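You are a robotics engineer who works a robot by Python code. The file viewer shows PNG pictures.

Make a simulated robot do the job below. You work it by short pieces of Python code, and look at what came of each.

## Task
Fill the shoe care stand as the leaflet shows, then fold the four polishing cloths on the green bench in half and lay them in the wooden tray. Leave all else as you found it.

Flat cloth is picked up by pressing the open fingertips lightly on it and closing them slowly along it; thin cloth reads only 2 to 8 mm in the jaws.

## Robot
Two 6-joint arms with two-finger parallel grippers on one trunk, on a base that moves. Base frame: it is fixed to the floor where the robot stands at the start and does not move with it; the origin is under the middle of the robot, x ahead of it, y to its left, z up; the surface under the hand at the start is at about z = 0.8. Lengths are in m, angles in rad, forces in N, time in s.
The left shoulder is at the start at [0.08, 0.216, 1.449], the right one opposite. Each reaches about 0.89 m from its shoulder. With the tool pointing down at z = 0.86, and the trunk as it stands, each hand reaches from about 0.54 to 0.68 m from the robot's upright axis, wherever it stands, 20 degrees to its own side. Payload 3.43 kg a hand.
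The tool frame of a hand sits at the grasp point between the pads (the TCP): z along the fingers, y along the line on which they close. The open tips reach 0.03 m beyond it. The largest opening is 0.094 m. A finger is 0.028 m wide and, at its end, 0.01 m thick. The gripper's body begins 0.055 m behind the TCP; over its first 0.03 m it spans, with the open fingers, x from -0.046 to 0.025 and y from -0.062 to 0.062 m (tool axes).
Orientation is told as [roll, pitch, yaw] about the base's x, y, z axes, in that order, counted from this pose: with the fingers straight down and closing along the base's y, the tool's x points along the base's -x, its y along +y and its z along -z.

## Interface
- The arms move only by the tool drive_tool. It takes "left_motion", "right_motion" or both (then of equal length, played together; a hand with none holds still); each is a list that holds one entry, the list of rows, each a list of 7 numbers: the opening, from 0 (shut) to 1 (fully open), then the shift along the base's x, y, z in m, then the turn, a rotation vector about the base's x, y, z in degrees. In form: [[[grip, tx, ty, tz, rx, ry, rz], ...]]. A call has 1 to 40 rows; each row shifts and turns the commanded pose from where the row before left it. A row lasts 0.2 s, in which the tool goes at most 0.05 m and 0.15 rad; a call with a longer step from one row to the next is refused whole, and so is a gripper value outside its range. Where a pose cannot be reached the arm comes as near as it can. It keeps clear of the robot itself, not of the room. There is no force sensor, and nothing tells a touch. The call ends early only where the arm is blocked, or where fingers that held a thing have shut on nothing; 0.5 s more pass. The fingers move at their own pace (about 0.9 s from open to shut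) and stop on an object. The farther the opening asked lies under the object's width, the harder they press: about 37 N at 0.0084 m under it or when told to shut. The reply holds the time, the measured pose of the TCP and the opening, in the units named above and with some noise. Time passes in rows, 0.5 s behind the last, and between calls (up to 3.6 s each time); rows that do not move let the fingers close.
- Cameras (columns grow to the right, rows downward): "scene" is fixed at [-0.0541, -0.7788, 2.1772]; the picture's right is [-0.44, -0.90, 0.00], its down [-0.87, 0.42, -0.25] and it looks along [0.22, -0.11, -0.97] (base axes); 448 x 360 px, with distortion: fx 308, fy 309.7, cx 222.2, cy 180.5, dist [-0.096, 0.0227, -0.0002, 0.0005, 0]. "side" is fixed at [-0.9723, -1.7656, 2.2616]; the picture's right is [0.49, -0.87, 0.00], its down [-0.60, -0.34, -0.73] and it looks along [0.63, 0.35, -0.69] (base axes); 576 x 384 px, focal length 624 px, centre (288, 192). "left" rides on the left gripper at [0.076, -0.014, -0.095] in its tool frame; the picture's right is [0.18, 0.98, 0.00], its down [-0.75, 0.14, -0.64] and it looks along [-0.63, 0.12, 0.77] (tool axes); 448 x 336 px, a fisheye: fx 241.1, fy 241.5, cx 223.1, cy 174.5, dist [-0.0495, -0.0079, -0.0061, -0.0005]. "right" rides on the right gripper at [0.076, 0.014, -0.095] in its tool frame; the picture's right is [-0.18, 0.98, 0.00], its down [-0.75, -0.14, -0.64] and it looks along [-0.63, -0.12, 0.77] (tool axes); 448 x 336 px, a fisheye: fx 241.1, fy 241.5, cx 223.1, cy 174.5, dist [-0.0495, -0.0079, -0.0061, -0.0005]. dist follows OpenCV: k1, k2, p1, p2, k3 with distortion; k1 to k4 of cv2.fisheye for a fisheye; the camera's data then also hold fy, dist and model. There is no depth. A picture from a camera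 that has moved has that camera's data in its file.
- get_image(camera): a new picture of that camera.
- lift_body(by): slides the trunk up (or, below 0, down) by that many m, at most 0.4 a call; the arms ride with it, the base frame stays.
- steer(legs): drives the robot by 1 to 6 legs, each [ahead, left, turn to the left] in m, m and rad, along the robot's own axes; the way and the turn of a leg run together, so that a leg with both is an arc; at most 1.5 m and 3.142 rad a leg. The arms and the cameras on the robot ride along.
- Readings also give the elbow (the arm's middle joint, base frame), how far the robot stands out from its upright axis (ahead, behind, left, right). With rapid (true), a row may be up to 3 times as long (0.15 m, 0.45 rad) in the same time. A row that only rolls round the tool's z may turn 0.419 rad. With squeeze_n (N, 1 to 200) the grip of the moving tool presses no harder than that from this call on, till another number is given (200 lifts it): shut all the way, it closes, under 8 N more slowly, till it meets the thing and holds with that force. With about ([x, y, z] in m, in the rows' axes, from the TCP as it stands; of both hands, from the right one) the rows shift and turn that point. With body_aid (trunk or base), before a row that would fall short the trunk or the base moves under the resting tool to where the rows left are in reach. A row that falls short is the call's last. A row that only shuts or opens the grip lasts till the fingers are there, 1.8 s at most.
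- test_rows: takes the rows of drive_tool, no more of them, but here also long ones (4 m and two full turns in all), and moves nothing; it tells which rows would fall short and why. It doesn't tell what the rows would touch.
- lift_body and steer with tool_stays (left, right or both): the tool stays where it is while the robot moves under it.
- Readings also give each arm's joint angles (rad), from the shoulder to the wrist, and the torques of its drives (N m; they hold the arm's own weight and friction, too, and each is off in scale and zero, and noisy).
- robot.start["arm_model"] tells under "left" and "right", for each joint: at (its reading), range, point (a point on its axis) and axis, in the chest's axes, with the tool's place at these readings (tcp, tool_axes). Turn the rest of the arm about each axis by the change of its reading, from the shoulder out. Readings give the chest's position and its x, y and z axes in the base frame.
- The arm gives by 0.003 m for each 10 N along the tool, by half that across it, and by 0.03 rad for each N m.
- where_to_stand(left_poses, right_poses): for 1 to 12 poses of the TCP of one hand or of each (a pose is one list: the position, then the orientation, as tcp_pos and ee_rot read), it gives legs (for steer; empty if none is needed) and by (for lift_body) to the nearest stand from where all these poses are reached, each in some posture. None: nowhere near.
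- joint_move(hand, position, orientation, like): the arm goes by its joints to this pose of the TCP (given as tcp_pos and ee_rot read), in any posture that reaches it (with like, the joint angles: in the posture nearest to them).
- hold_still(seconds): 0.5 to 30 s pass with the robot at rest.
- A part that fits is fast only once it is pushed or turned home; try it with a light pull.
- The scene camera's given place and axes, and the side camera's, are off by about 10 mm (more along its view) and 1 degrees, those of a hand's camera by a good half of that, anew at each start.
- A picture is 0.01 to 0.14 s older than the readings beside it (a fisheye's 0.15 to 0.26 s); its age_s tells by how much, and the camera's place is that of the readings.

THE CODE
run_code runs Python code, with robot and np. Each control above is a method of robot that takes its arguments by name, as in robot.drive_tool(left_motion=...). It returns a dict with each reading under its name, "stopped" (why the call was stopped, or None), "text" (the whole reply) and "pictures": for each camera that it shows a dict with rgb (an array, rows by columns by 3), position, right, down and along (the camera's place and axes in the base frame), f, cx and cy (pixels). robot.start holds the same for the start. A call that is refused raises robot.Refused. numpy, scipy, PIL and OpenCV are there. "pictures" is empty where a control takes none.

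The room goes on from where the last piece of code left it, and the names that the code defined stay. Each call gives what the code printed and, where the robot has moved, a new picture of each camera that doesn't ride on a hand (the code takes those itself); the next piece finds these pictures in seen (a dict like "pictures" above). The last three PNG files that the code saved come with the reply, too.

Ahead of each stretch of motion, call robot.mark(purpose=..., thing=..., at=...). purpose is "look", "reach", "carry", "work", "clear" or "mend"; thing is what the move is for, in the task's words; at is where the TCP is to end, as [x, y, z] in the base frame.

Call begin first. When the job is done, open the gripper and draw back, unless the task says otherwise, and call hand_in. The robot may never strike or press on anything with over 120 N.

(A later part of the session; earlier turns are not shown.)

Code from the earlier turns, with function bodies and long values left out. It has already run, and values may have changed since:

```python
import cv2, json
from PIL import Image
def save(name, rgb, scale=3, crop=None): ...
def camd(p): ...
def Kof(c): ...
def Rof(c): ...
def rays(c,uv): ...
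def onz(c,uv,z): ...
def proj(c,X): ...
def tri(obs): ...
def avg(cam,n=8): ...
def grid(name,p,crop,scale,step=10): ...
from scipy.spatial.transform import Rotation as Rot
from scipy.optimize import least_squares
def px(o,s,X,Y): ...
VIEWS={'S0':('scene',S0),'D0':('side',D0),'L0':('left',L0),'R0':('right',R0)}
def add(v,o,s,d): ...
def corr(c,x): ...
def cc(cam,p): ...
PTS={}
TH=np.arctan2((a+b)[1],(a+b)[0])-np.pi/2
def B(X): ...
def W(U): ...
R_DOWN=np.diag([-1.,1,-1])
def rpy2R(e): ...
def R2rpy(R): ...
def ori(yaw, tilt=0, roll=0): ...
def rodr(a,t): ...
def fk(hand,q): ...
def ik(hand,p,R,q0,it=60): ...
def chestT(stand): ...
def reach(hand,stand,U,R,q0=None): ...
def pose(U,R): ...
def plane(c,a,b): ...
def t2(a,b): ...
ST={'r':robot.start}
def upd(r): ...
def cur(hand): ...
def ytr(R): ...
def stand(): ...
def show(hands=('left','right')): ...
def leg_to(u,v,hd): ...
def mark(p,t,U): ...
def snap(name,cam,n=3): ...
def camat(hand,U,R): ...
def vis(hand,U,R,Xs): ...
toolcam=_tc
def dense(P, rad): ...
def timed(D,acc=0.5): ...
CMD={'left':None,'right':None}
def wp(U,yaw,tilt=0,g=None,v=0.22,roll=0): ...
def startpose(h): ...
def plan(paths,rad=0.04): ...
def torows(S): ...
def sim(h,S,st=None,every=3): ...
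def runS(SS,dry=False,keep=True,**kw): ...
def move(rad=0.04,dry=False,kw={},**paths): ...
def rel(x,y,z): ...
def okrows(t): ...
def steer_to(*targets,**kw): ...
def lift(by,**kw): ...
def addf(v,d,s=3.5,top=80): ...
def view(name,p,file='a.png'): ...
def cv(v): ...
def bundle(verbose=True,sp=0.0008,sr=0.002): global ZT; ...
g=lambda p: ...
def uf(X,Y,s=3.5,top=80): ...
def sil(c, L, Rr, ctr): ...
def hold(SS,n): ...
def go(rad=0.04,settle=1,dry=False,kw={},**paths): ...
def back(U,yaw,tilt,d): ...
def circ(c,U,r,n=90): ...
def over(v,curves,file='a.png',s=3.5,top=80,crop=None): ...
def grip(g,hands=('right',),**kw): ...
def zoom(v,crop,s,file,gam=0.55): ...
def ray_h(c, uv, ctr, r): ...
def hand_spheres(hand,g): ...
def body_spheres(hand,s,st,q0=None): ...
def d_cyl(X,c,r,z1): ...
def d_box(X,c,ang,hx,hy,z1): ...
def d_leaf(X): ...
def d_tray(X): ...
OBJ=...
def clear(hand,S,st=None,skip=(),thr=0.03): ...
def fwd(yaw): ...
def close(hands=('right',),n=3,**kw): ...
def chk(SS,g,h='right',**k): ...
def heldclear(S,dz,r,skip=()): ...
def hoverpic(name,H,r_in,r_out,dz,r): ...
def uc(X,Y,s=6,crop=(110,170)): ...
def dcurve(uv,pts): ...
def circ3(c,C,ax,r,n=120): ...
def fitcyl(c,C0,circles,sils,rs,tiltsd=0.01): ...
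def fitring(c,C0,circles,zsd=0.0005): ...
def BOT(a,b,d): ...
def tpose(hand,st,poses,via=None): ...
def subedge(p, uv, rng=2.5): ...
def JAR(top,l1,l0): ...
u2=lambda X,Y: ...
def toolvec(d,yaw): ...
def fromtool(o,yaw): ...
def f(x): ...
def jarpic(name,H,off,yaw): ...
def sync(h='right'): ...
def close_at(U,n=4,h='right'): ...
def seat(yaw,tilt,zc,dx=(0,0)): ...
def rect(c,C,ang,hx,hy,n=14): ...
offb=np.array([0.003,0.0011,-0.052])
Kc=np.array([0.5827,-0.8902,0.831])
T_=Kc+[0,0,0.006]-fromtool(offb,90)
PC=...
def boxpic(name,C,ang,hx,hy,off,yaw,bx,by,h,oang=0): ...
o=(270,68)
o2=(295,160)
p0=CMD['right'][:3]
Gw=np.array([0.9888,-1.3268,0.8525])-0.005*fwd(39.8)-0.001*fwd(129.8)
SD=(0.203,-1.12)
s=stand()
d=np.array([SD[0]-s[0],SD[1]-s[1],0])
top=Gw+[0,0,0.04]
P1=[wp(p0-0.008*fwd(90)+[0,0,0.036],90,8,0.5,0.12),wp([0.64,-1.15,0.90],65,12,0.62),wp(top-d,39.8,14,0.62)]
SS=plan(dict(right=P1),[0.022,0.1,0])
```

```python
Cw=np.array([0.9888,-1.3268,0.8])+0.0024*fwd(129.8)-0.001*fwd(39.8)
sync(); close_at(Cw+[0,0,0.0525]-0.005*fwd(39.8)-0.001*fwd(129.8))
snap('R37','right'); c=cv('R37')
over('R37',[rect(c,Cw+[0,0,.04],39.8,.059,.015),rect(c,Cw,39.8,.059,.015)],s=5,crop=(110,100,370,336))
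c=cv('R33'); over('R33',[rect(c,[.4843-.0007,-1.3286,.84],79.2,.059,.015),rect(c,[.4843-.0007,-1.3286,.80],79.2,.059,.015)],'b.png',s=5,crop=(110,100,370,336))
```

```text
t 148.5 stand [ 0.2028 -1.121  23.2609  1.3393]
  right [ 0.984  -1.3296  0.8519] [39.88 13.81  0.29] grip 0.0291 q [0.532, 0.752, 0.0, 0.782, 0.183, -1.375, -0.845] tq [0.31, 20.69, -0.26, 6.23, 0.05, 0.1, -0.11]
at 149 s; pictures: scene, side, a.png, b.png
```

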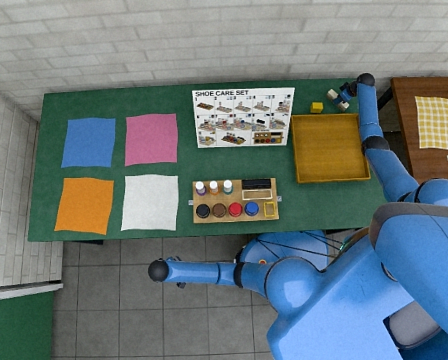

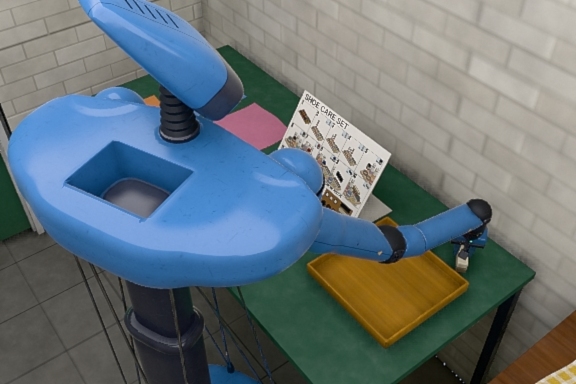

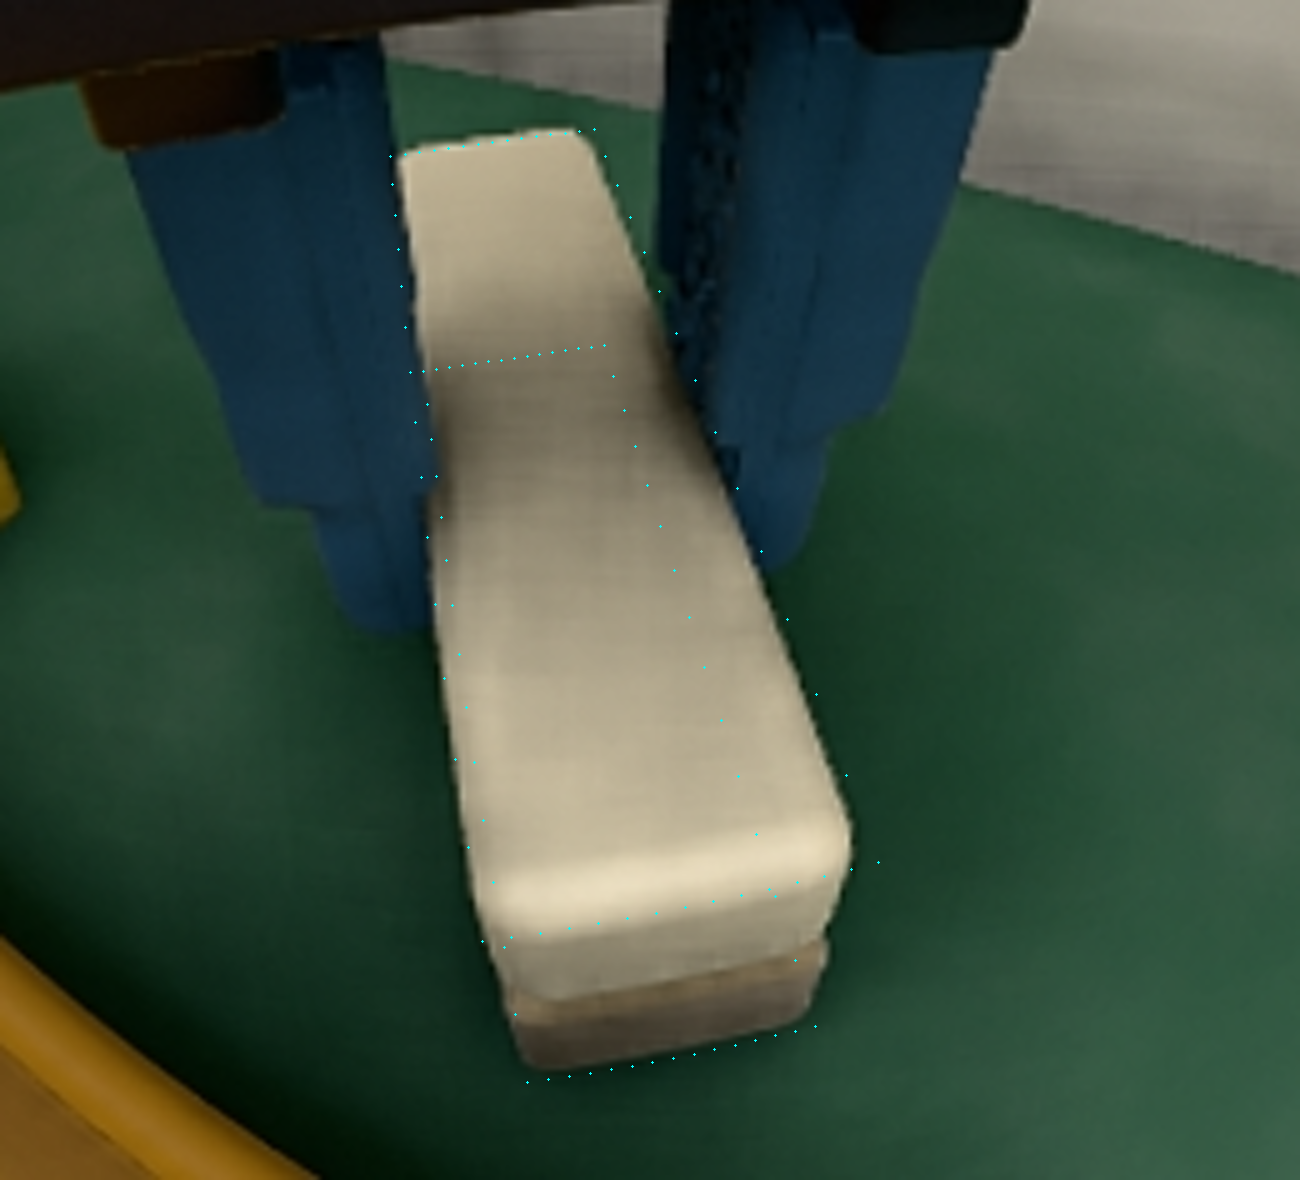

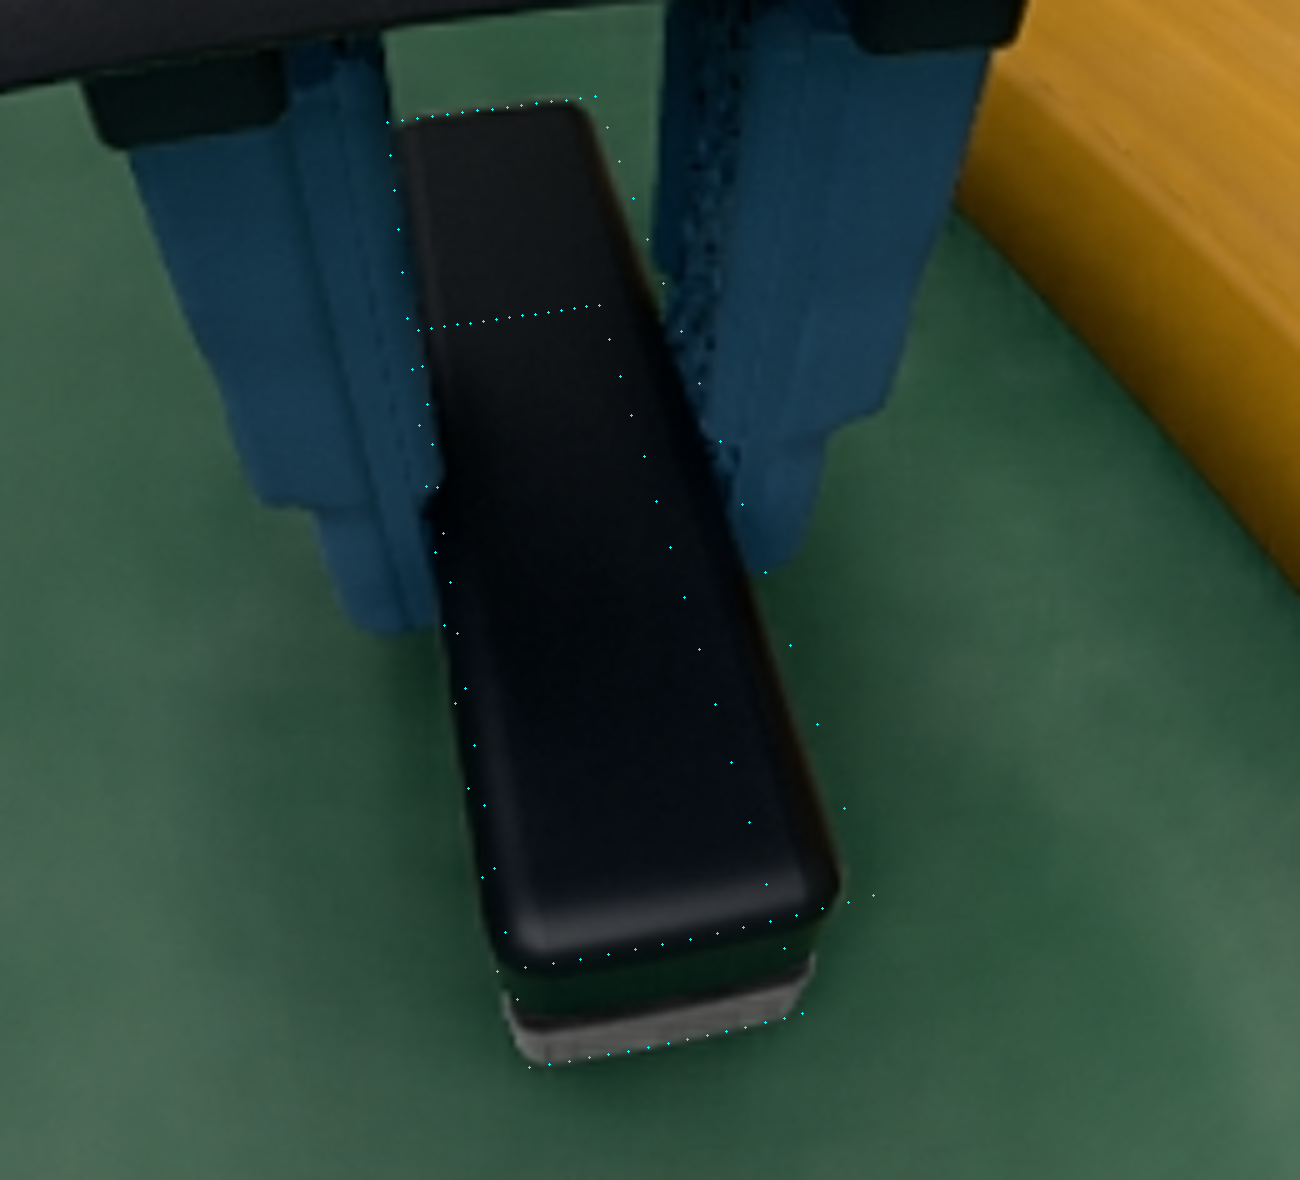

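```python
p0=CMD['right'][:3]
offw=np.array([0.0056,0.0012,-0.052]); Wc=np.array([0.5334,-0.8906,0.831]); T_=Wc+[0,0,0.006]-fromtool(offw,90)
PC=[wp(p0+[0,0,0.015],39.8,14,v=0.05),wp(p0+[-0.003,0.0,0.06],39.8,14,v=0.1),wp([0.70,-1.20,0.912],60,14,v=.2),wp([T_[0]+0.002,-1.06,0.908],88,14,v=.18),wp([T_[0],T_[1],0.908],90,14,v=.14),wp(T_,90,14,v=0.05)]
SS=hold(plan(dict(right=PC),[0.005,0.02,0.1,0.04,0.015,0]),3)
chk(SS,0.33,skip=('wb',),thr=0.03)
mark('carry','white brush',T_-[0,0,0.022])
if runS(SS):
    show(['right']); boxpic('R38',Wc,90,.0606,.0165,offw,90,.059,.015,.04)
```

```text
rows 28 ik err 0.0000 joint margin 0.04 {'bench': (0.02, 0, 'finger'), 'jb': (0.018, 28, 'finger'), 'bb': (0.009, 25, 'finger'), 'K': (0.027, 28, 'finger'), 'Wf': (0.026, 25, 'finger')}
t 154.2 stand [ 0.2026 -1.1207 23.2609  1.3393]
  right [ 0.5348 -0.8961  0.8879] [89.79 13.69 -0.11] grip 0.0289 q [-0.696, 0.122, 0.0, 1.892, 0.108, -1.798, -0.428] tq [0.51, 10.78, -0.23, 7.02, 0.07, 0.19, -0.11]
part [ 0.5336 -0.8905  0.8359] slot [ 0.5334 -0.8906  0.831 ]
at 154 s; pictures: scene, side, a.png
```

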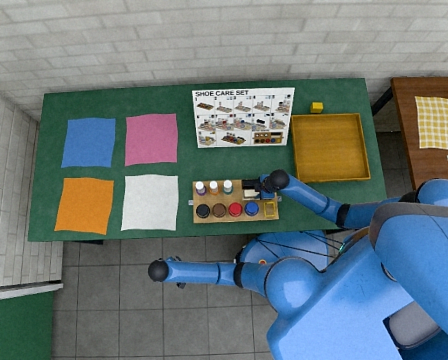

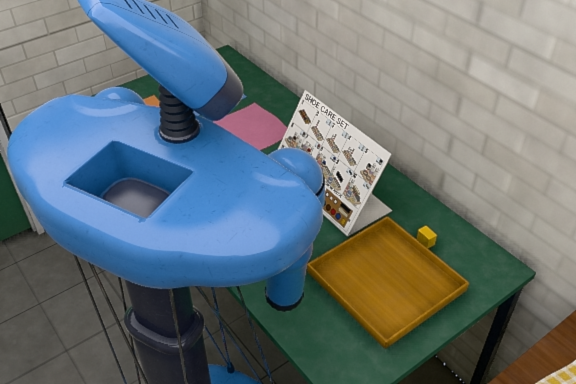

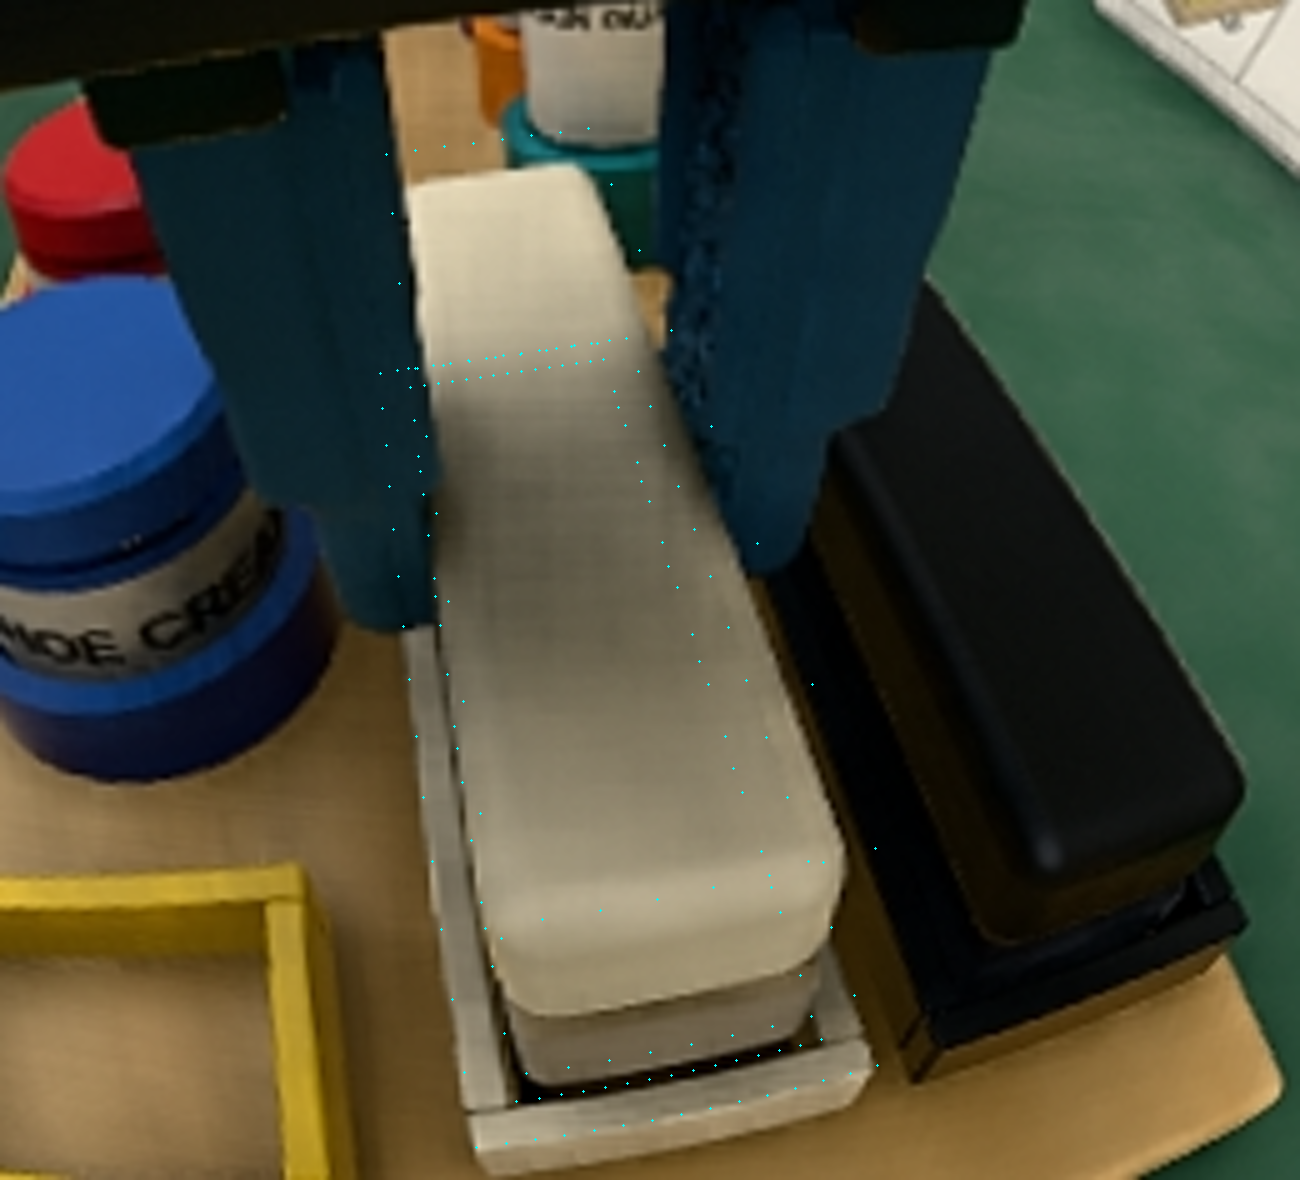

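```python
u5=lambda X,Y: uc(X,Y,5,(110,100))
tc=toolcam('right')
Rt=ori(0,13.8); 
def tcam(Rt):
    c=dict(tc); c['position']=Rt@tc['position']
    for k in ['right','down','along']: c[k]=Rt@tc[k]
    return c
cT=tcam(Rt)
A0=[(490,141),(690,976),(680,1047)]; A1=[(495,176),(685,995),(680,1063)]
X=np.array([B(onz(cT,u5(*a),z)[0]) for a,z in zip(A0,[-0.052+0.040,-0.052+0.020,-0.052+0.001])]); print(X)
def f(x):
    Y=(X-[0.005,0,-0.02])@Rot.from_euler('y',x[3]).as_matrix().T+[0.005,0,-0.02]+x[:3]
    return np.r_[(proj(cT,W(Y))-np.array([u5(*a) for a in A1])).ravel(),x[3]/0.05*0.3]
s=least_squares(f,np.zeros(4),x_scale=.001); print(s.x,s.fun.round(2))
print('frame near inner edge',B(onz(cv('R38'),[u5(512,1105),u5(822,1045)],0.831)),'outer',B(onz(cv('R38'),[u5(470,1148),u5(873,1070)],0.831)))
```

```text
[[ 0.064   0.0015 -0.012 ]
 [-0.0527  0.0001 -0.032 ]
 [-0.0537  0.0006 -0.051 ]]
[ 0.      0.     -0.0055  0.0084] [ 0.43 -0.08 -0.52 -0.07  0.3   0.15  0.05]
frame near inner edge [[ 0.5164 -0.9516  0.831 ]
 [ 0.5498 -0.9519  0.831 ]] outer [[ 0.5112 -0.9562  0.831 ]
 [ 0.5543 -0.9567  0.831 ]]
at 154 s; pictures: none, as the robot has not moved
```

```python
offw=np.array([0.0056,0.0012,-0.0575])
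x=CMD['right'][:3]+[-0.0003,-0.0002,0]
go(right=[wp([x[0],x[1],0.882],90,14,v=0.02),wp([x[0],x[1],0.8707],90,14,v=0.03)],rad=0.003,settle=0)
boxpic('R39',Wc,90,.0606,.0165,offw,90,.059,.015,.04)
```

```text
t 155.3 stand [ 0.2021 -1.1215 23.2609  1.3395]
  right [ 0.5351 -0.8964  0.8727] [89.79 14.61 -0.11] grip 0.0289 q [-0.693, 0.105, 0.0, 1.862, 0.113, -1.737, -0.435] tq [0.7, 7.96, -0.19, 4.99, -0.15, -0.3, -0.07]
part [ 0.5339 -0.8908  0.8152] slot [ 0.5334 -0.8906  0.831 ]
at 155 s; pictures: scene, side, a.png
```

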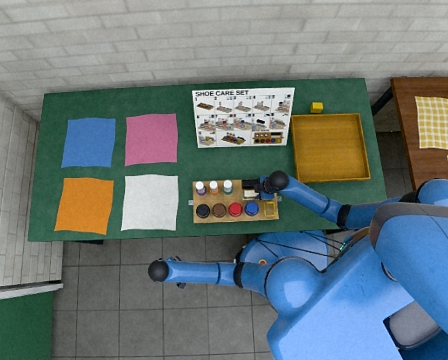

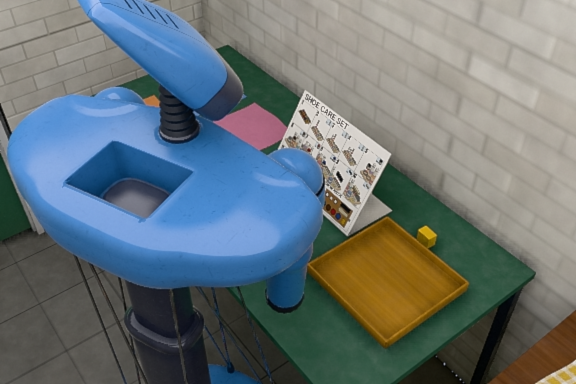

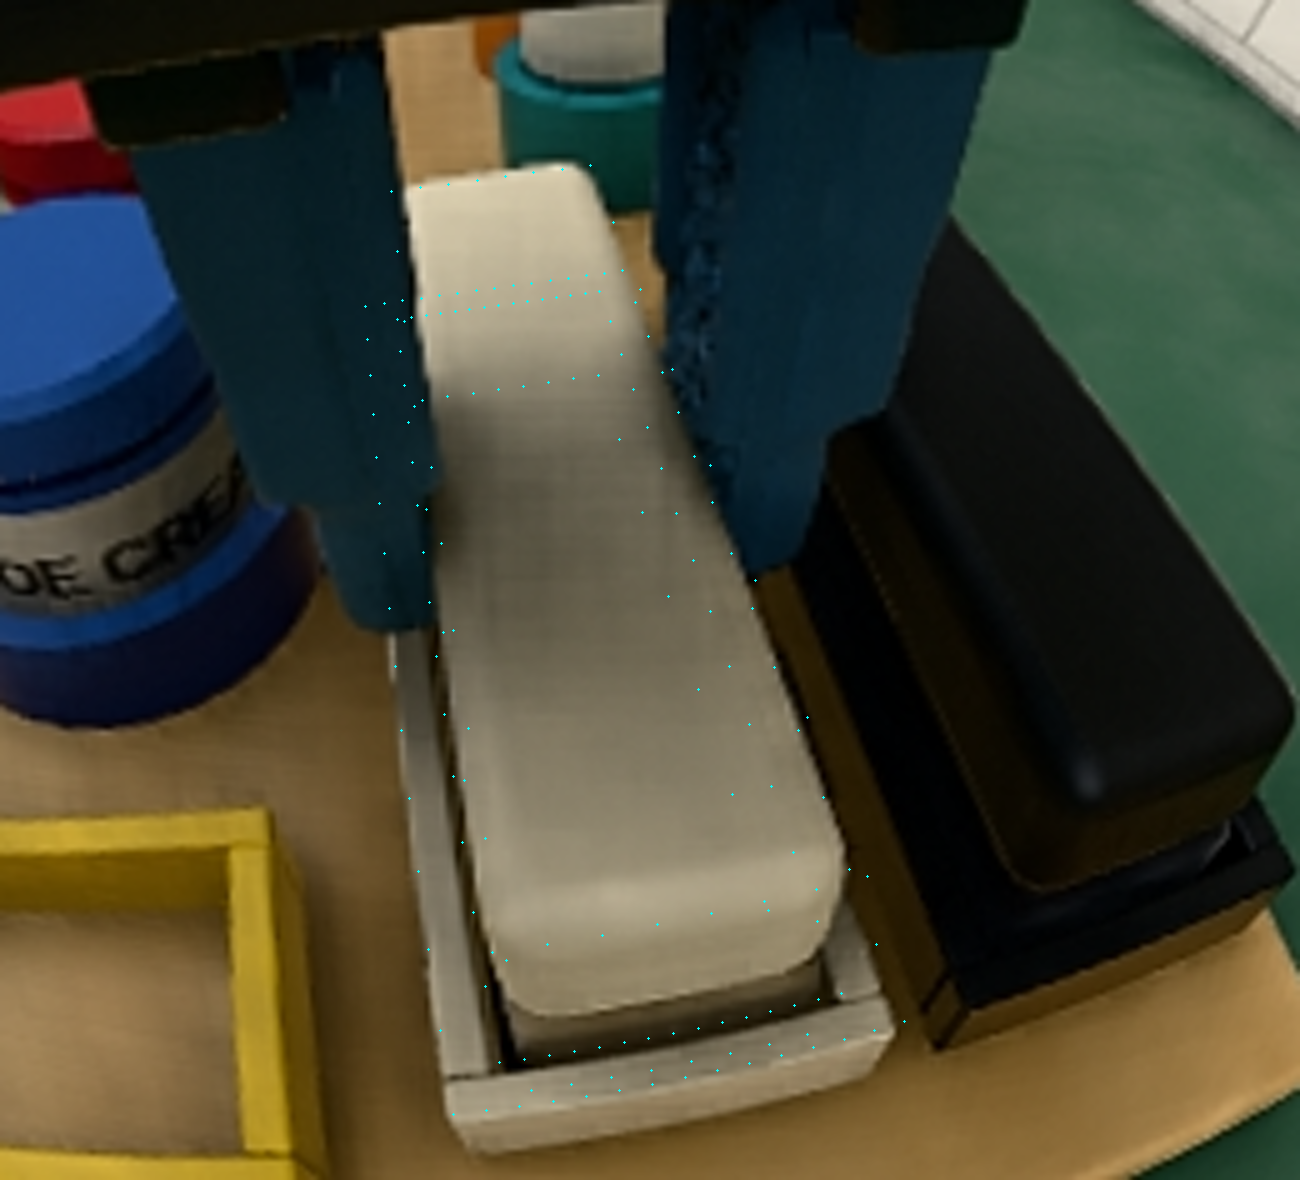

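```python
mark('clear','white brush',CMD['right'][:3]); grip(0.385)
OBJ['wb']=('b',(0.5334,-0.8906),90,.059,.015,.855); OBJ['sp']=('b',(0.9518,-1.214),86.2,.025,.0165,.844)
p0=CMD['right'][:3]
Cs=np.array([0.9518,-1.214,0.8]); Gs=Cs+[0,0,0.853]-[0,0,0.8]-0.005*fwd(-3.8)-0.001*fwd(86.2)
P1=[wp(p0+[0,-0.002,0.035],90,14,0.385,0.10),wp([0.57,-1.0,0.906],75,14,0.5),wp([0.78,-1.19,0.90],15,14,0.8),wp(Gs+[0,0,0.04],-3.8,14,0.8,0.18),wp(Gs,-3.8,14,0.8,0.06)]
SS=hold(plan(dict(right=P1),[0.012,0.06,0.08,0.018,0]),3)
clear('right',SS['right'],thr=0.04)
mark('reach','yellow sponge',Gs)
if runS(SS):
    show(['right']); snap('R40','right'); c=cv('R40')
    over('R40',[rect(c,Cs+[0,0,.044],-3.8,.0165,.025),rect(c,Cs,-3.8,.0165,.025)],s=5,crop=(100,100,370,336))
```

```text
t 156.4 stand [ 0.2024 -1.121  23.2609  1.3393]
  right [ 0.5347 -0.8967  0.8698] [90.25 13.98 -0.11] grip 0.0359 q [-0.695, 0.105, 0.0, 1.854, 0.112, -1.738, -0.443] tq [0.49, 10.99, -0.26, 6.54, 0.06, 0.29, -0.13]
rows 24 ik err 0.0000 joint margin 0.13 {'tray': (0.023, 21, 'finger'), 'bench': (0.021, 21, 'finger'), 'board': (0.024, 0, 'finger'), 'jb': (0.014, 0, 'finger'), 'sp': (0.011, 20, 'finger'), 'wb': (0.002, 1, 'finger'), 'bb': (0.005, 1, 'finger'), 'Hb': (0.015, 0, 'finger'), 'K': (0.008, 0, 'finger'), 'Wf': (0.008, 0, 'finger'), 'Y': (0.021, 0, 'finger')}
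t 161.2 stand [ 0.2025 -1.121  23.2609  1.3393]
  right [ 0.9473 -1.2149  0.8523] [-3.72 13.69 -0.11] grip 0.0759 q [0.265, 0.557, 0.0, 1.129, -0.049, -1.452, 0.206] tq [0.44, 17.78, -0.28, 7.23, -0.09, 0.22, -0.11]
at 161 s; pictures: scene, side, a.png
```

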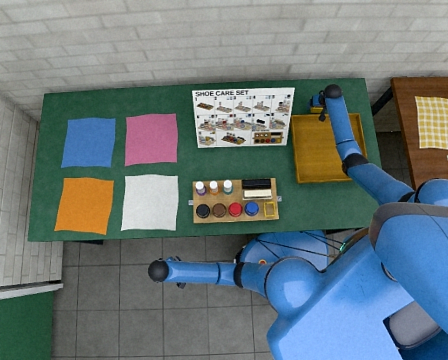

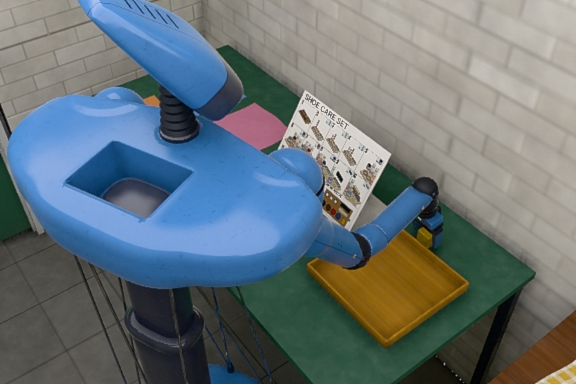

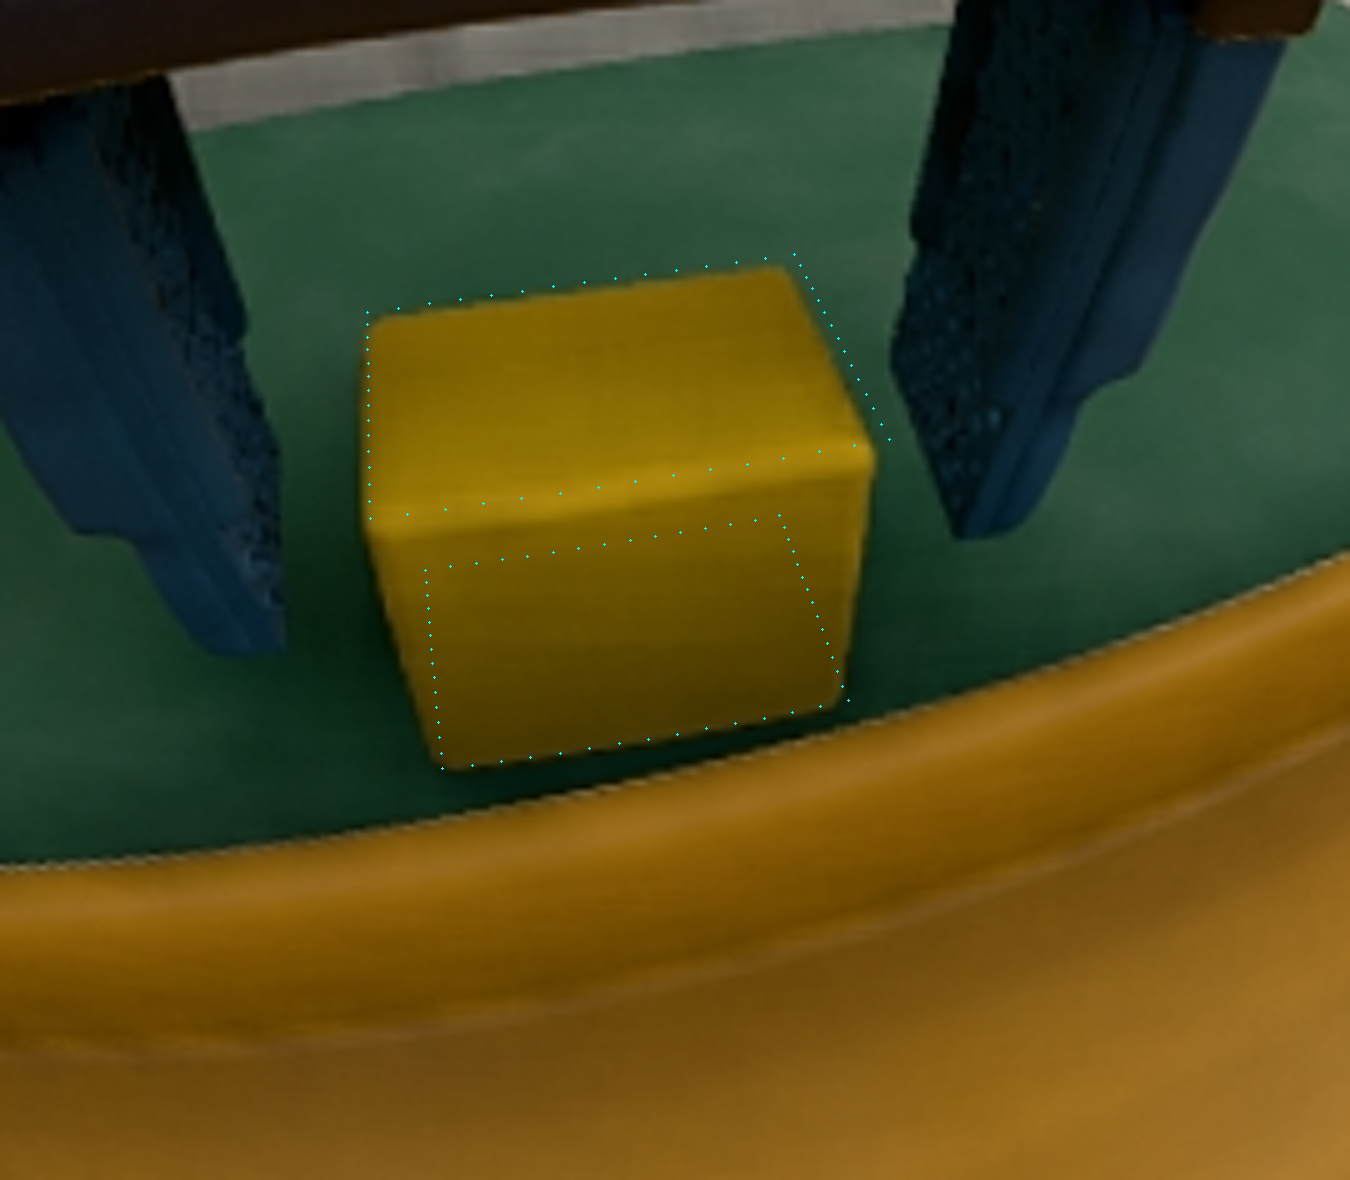

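```python
close_at(CMD['right'][:3]+[0,0.0006,0])
p0=CMD['right'][:3]
offs=np.array([0.0041,0.0011,-0.0525]); Yc=np.array([0.4652,-0.9398,0.831]); T_=Yc+[0,0,0.008]-fromtool(offs,90)
PC=[wp(p0+[0,0,0.015],-3.8,14,v=0.05),wp(p0+[-0.002,0.0,0.06],-3.8,14,v=0.1),wp([0.70,-1.16,0.912],40,14,v=.2),wp([0.51,-1.02,0.908],80,14,v=.18),wp([T_[0],T_[1],0.908],90,14,v=.14),wp(T_,90,14,v=0.05)]
SS=hold(plan(dict(right=PC),[0.005,0.02,0.1,0.04,0.015,0]),3)
chk(SS,0.53,skip=('sp',),thr=0.03); heldclear(SS['right'],0.058,0.03,('sp',))
mark('carry','yellow sponge',T_-[0,0,0.024])
if abs(ST['r']['right_grip_width']-0.049)<0.005 and runS(SS):
    show(['right']); boxpic('R41',Yc,90,.0176,.0267,offs,90,.0163,.025,.0435)
```

```text
t 163.0 stand [ 0.2025 -1.121  23.2609  1.3393]
  right [ 0.9474 -1.2136  0.8525] [-3.72 13.81 -0.23] grip 0.0473 q [0.262, 0.559, 0.0, 1.129, -0.052, -1.452, 0.209] tq [0.44, 18.02, -0.22, 6.71, -0.03, 0.24, -0.1]
rows 25 ik err 0.0000 joint margin 0.11 {'tray': (0.024, 0, 'finger'), 'bench': (0.021, 0, 'finger'), 'wb': (0.019, 25, 'finger'), 'Y': (0.029, 25, 'finger')}
held {'jb': (0.029, 22), 'wb': (0.002, 19), 'Hb': (0.022, 22), 'Wf': (0.016, 22), 'Y': (0.002, 22)}
t 168.1 stand [ 0.2025 -1.1208 23.2609  1.3393]
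  right [ 0.4661 -0.9442  0.8904] [89.79 14.09 -0.11] grip 0.0473 q [-0.822, -0.066, 0.0, 2.119, 0.082, -1.819, -0.309] tq [0.56, 7.63, -0.24, 6.89, 0.0, 0.18, -0.1]
part [ 0.465  -0.9401  0.8379] slot [ 0.4652 -0.9398  0.831 ]
at 168 s; pictures: scene, side, a.png
```

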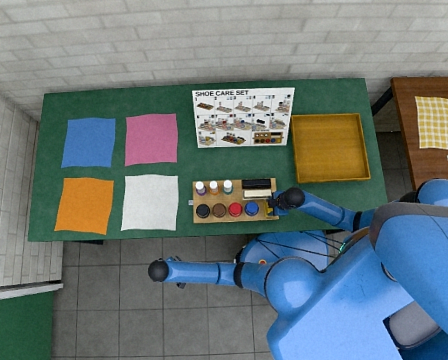

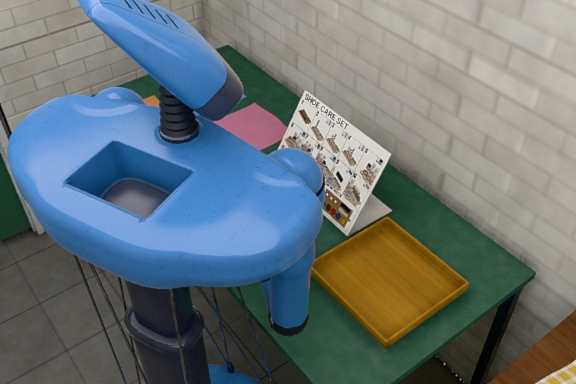

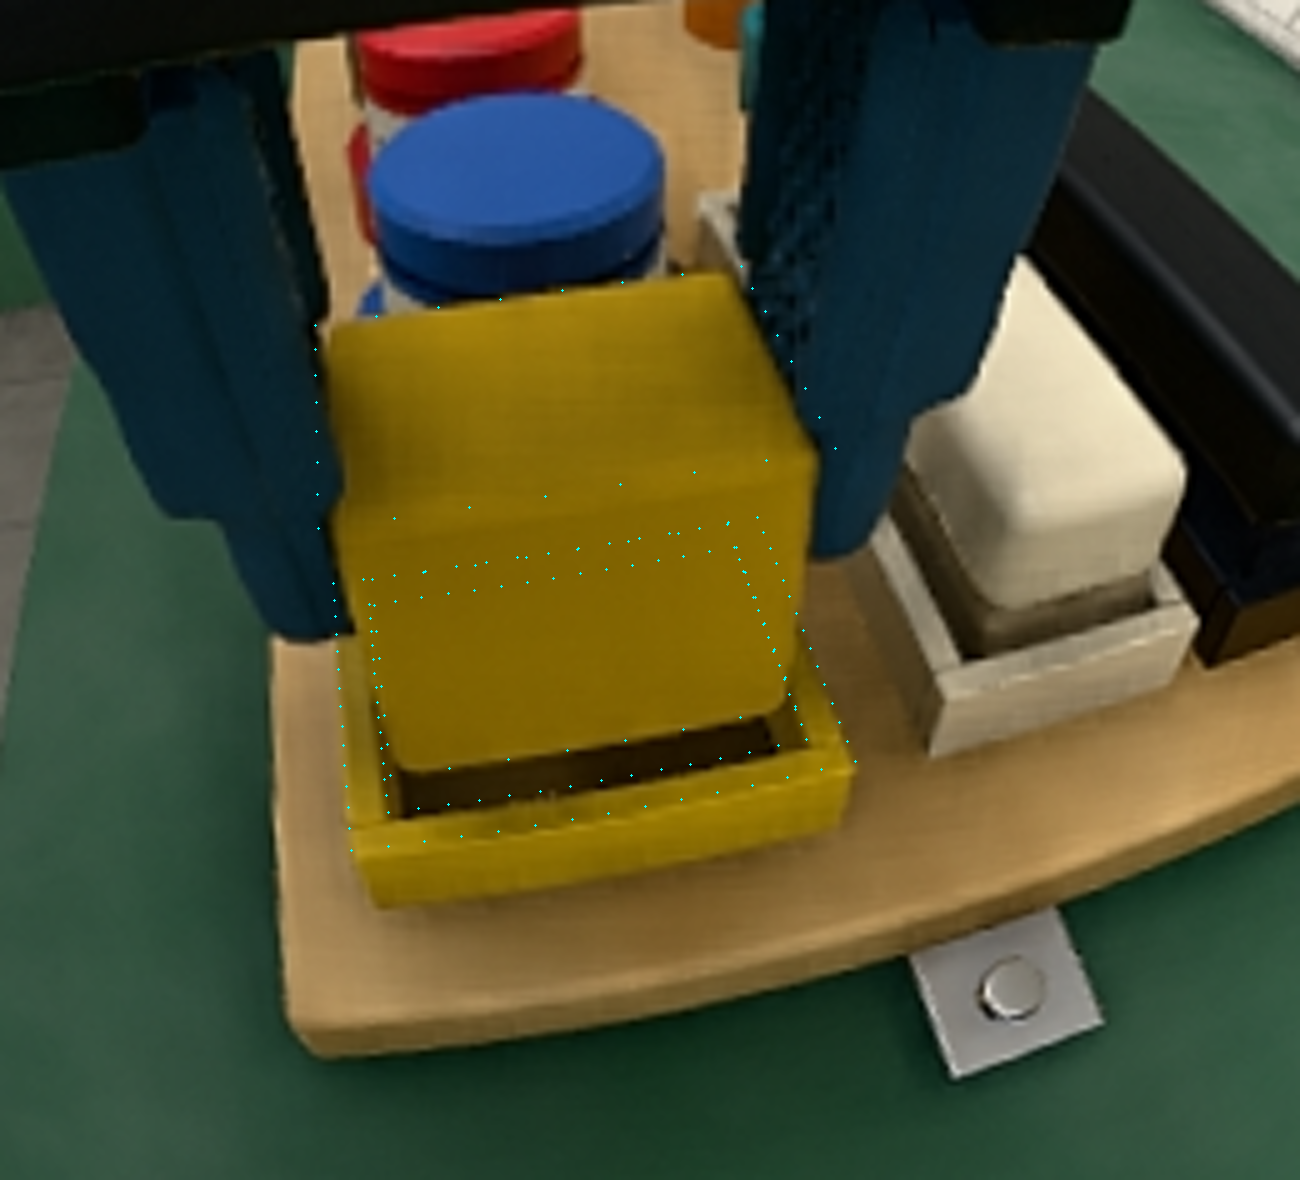

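```python
ok=seat(90,14,0.8675,(0.0001,0.0002))
if ok:
    mark('clear','yellow sponge',CMD['right'][:3]); grip(0.62)
    OBJ['sp']=('b',(0.4652,-0.9398),0,.025,.0165,.859)
snap('R42','right'); view('',VIEWS['R42'][1])
for n in PTS:
    if n.startswith('t_') or n.startswith('tr') or n[0]=='l': print(n,B(PTS[n]))
```

```text
t 169.4 stand [ 0.2018 -1.1215 23.2609  1.3396]
  right [ 0.4663 -0.9436  0.8684] [89.79 14.09 -0.29] grip 0.0473 q [-0.824, -0.084, 0.0, 2.063, 0.077, -1.744, -0.314] tq [0.69, 4.44, -0.27, 3.93, 0.22, 0.07, -0.14]
height over seat 0.0009
t 170.2 stand [ 0.2029 -1.1207 23.2609  1.3392]
  right [ 0.4669 -0.9433  0.8649] [89.67 13.98  0.29] grip 0.0582 q [-0.819, -0.086, 0.0, 2.054, 0.086, -1.738, -0.318] tq [0.88, 6.54, -0.28, 6.97, 0.15, 0.32, -0.13]
lBL [ 0.776  -0.6278  0.8032]
lBR [ 0.7713 -1.0507  0.802 ]
lTL [ 0.9283 -0.6298  1.065 ]
lTR [ 0.9222 -1.0521  1.0649]
t_bFL [1.1219 0.1721 0.7999]
t_bFR [ 1.1227 -1.5015  0.799 ]
t_bNL [0.3684 0.1766 0.7998]
t_bNR [ 0.3643 -1.4996  0.8002]
t_blFL [0.9645 0.0271 0.8004]
t_blFR [ 0.9565 -0.2209  0.8003]
t_blNL [0.7121 0.0399 0.8002]
t_blNR [ 0.7028 -0.2089  0.7997]
t_oFL [0.6639 0.0213 0.8002]
t_oFR [ 0.6379 -0.2275  0.8011]
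t_oNL [0.4117 0.0491 0.8006]
t_oNR [ 0.3863 -0.1987  0.8   ]
t_pFL [ 0.9581 -0.273   0.7999]
t_pFR [ 0.9645 -0.5226  0.8004]
t_pNL [ 0.7037 -0.277   0.8004]
t_pNR [ 0.711  -0.5273  0.7998]
t_wFL [ 0.6568 -0.2801  0.8005]
t_wFR [ 0.646  -0.5313  0.8001]
t_wNL [ 0.4024 -0.2671  0.8002]
t_wNR [ 0.3927 -0.5175  0.8006]
trFL [ 0.9086 -1.0833  0.8338]
trFR [ 0.9075 -1.42    0.8331]
trNL [ 0.5811 -1.0793  0.8313]
trNR [ 0.579  -1.4196  0.8318]
at 170 s; pictures: scene, side, a.png
```

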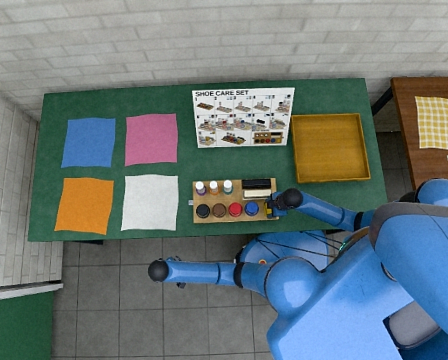

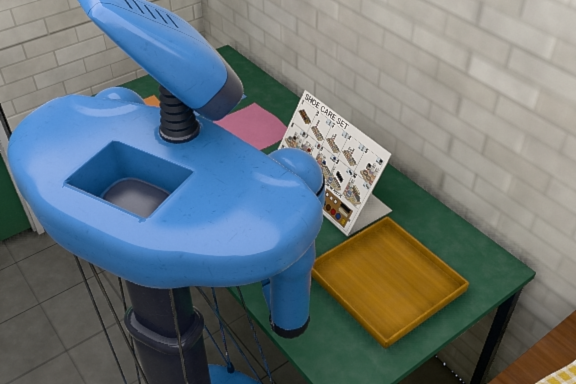

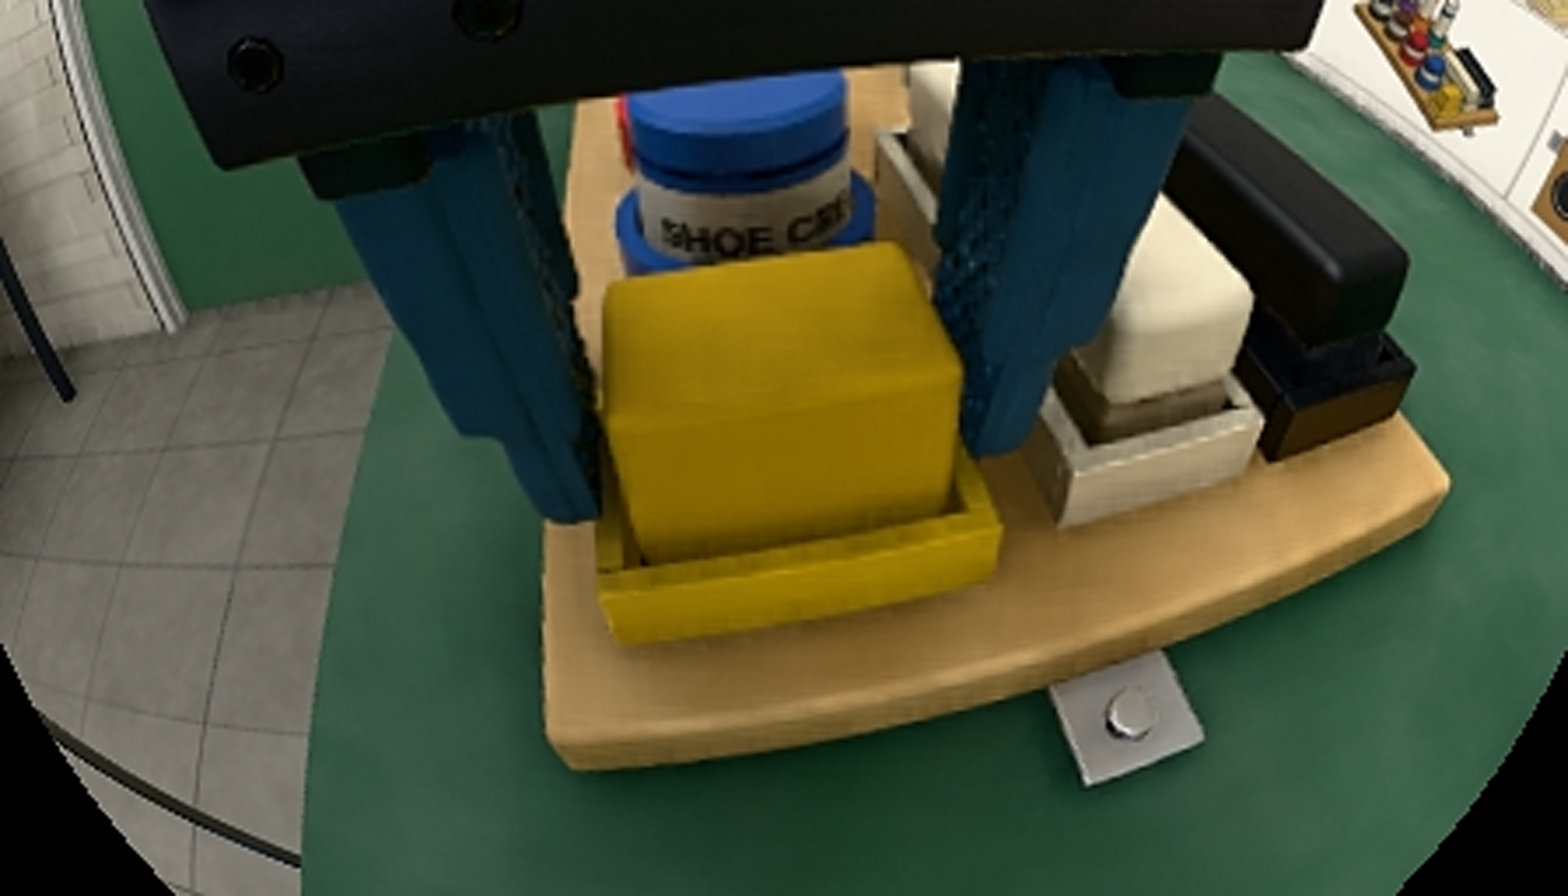

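```python
mark('clear','yellow sponge',CMD['right'][:3]+[0,0,0.08])
lift(0.08); show()
def cloth(n,half=0.093):
    g=lambda k:B(PTS['t_'+n+k]); ML=(g('NL')+g('FL'))/2; MR=(g('NR')+g('FR'))/2
    C=(ML+MR)/2; e=(ML-MR); e[2]=0; e/=np.linalg.norm(e); a=np.degrees(np.arctan2(e[1],e[0]))
    return dict(left=(C+half*e)[:2],right=(C-half*e)[:2],yaw=dict(left=a-180,right=a),C=C[:2])
for n in ['w','o','p','bl']: print(n,cloth(n))
def toframe(U,yaw,sfrom,sto):
    # pose that rides from stand sfrom to the given pose at stand sto
    a=np.radians(sfrom[2]-sto[2]); d=np.array(U[:2])-sto[:2]
    return np.r_[np.array(sfrom[:2])+np.array([[np.cos(a),-np.sin(a)],[np.sin(a),np.cos(a)]])@d,U[2]-sto[3]+sfrom[3]], yaw+sfrom[2]-sto[2]
cw=cloth('w'); s=stand(); SW=(0.11,-0.40,0,s[3]); OP=0.58
tl,yl=toframe(np.r_[cw['left'],0.975],cw['yaw']['left'],s,SW); tr,yr=toframe(np.r_[cw['right'],0.975],cw['yaw']['right'],s,SW); print(tl,yl,tr,yr)
PL=[wp([0.42,-0.56,0.975],0,0,0.8),wp(tl,yl,0,OP)]
PR=[wp([0.50,-0.97,0.972],95,10,OP),wp(tr,yr,0,OP)]
SS=plan(dict(left=PL,right=PR),0.1)
for h in SS: clear(h,SS[h],thr=0.05)
def handgap(SS,st=None):
    q={h:(None if st else ST['r'][h+'_joint angles']) for h in SS}; m=9
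    for a,b in zip(SS['left'],SS['right']):
        X,r,_,q['left'],_=body_spheres('left',a,st or stand(),q['left']); Y,s_,_,q['right'],_=body_spheres('right',b,st or stand(),q['right'])
        m=min(m,(np.linalg.norm(X[:,None]-Y[None],axis=2)-r[:,None]-s_[None]).min())
    print('gap between arms %.3f'%m)
handgap(SS)
print(robot.test_rows(**{h+'_motion':[torows(S)] for h,S in SS.items()})['text'])
```

```text
t 171.8 stand [ 0.2025 -1.121  23.2609  1.4194]
  left [ 0.2297 -0.4991  0.947 ] [39.54 -0.23  0.11] grip 0.0941 q [1.065, 0.138, 0.0, 1.824, -0.003, -1.962, -0.782] tq [-1.08, 8.89, 0.44, 8.25, 0.0, -0.12, 0.07]
  right [ 0.4672 -0.9437  0.9442] [89.67 14.09  0.29] grip 0.0582 q [-0.817, -0.087, 0.0, 2.053, 0.087, -1.735, -0.319] tq [0.45, 7.19, -0.24, 6.94, 0.05, 0.14, -0.06]
w {'left': array([ 0.5283, -0.3061]), 'right': array([ 0.5207, -0.4919]), 'yaw': {'left': np.float64(-92.33702094316342), 'right': np.float64(87.66297905683658)}, 'C': array([ 0.5245, -0.399 ])}
o {'left': array([0.5345, 0.0036]), 'right': array([ 0.5154, -0.1815]), 'yaw': {'left': np.float64(-95.90238561374551), 'right': np.float64(84.09761438625449)}, 'C': array([ 0.5249, -0.089 ])}
p {'left': array([ 0.8318, -0.307 ]), 'right': array([ 0.8369, -0.493 ]), 'yaw': {'left': np.float64(-88.42892791469139), 'right': np.float64(91.57107208530861)}, 'C': array([ 0.8343, -0.4   ])}
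bl {'left': array([0.8372, 0.0022]), 'right': array([ 0.8307, -0.1836]), 'yaw': {'left': np.float64(-91.99950472791099), 'right': np.float64(88.00049527208901)}, 'C': array([ 0.834 , -0.0907])}
[ 0.5497 -0.8695  0.975 ] -69.07615109647429 [ 0.6161 -1.0433  0.975 ] 110.92384890352571
rows 18 ik err 0.0264 joint margin 0.00 {'or': (0.033, 13, 'finger'), 'te': (0.022, 14, 'finger')}
rows 18 ik err 0.0241 joint margin 0.00 {}
gap between arms 0.086
left hand would fall short: row 5, 7, 9, 11 (row 5: joint 5 at its end (1 is at the shoulder); short by 0.012 m and 0.035 rad; the last pose is in reach with the trunk moved by 0.05 m; with body_aid the robot looks for a place from which the rows are in reach)
right hand would fall short: row 11, 13, 15 (row 11: joint 5 at its end (1 is at the shoulder); short by 0.006 m and 0.017 rad; the last pose is in reach with the trunk moved by 0.05 m; with body_aid the robot looks for a place from which the rows are in reach)
at 172 s; pictures: scene, side
```

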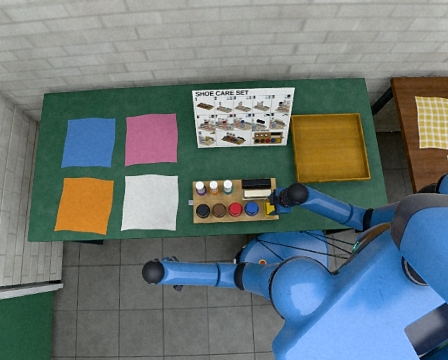

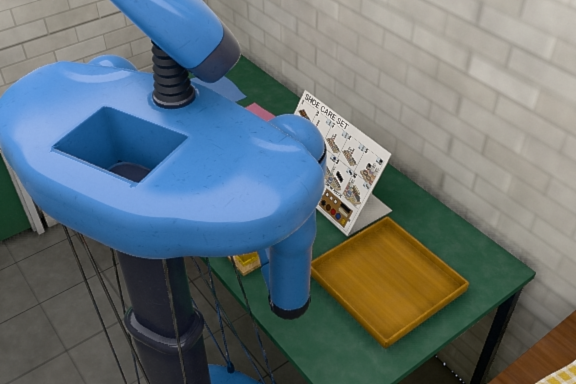

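```python
SG={'left':1,'right':-1}
def lean_ytr(az,lean,yaw):
    R=(Rot.from_euler('z',TH+np.radians(az))*Rot.from_euler('y',-np.radians(lean))*Rot.from_euler('z',np.radians(yaw-az))).as_matrix()@R_DOWN
    return ytr(R)
def wl(U,az,lean,yaw,g=None,v=0.22):
    a=lean_ytr(az,lean,yaw); return wp(U,a[0],a[1],g,v,a[2])
PL=[wl([0.33,-0.53,0.975],65,14,12,0.85),wl([0.47,-0.65,0.978],40,18,-28,0.7),wp(tl+[0,0,.003],yl,0,OP,roll=18)]
PR=[wp([0.50,-0.97,0.972],95,12,OP,roll=-8),wp(tr+[0,0,.003],yr,0,OP,roll=-18)]
SS=plan(dict(left=PL,right=PR),0.1)
for h in SS: clear(h,SS[h],thr=0.05)
handgap(SS)
mark('reach','white polishing cloth',np.r_[cw['right'],0.83])
if runS(SS):
    steer_to((SW[0],SW[1],0)); show()
    snap('L50','left');snap('R50','right')
    Image.fromarray(cv2.resize(np.hstack([VIEWS[v][1]['rgb'][::-1,::-1][60:] for v in ['L50','R50']]),None,fx=1.75,fy=1.75,interpolation=cv2.INTER_CUBIC)).save('a.png')
```

```text
rows 18 ik err 0.0000 joint margin 0.05 {'or': (0.041, 14, 'finger'), 'te': (0.036, 15, 'finger')}
rows 18 ik err 0.0000 joint margin 0.18 {}
gap between arms 0.086
t 179.9 stand [ 0.1096 -0.4051  0.22    1.4194]
  left [ 0.5274 -0.3101  0.9781] [-92.01   0.23  17.88] grip 0.0551 q [-0.407, -0.094, 0.0, 2.159, -0.11, -1.772, -1.241] tq [-0.95, 5.54, 0.64, 8.09, -0.11, 0.33, 0.0]
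  right [ 0.5201 -0.4954  0.9782] [ 88.07  -0.17 -18.11] grip 0.0551 q [-0.445, -0.106, 0.0, 2.171, -0.152, -1.78, -1.141] tq [0.59, 6.48, -0.2, 6.6, -0.2, 0.31, -0.11]
at 180 s; pictures: scene, side, a.png
```

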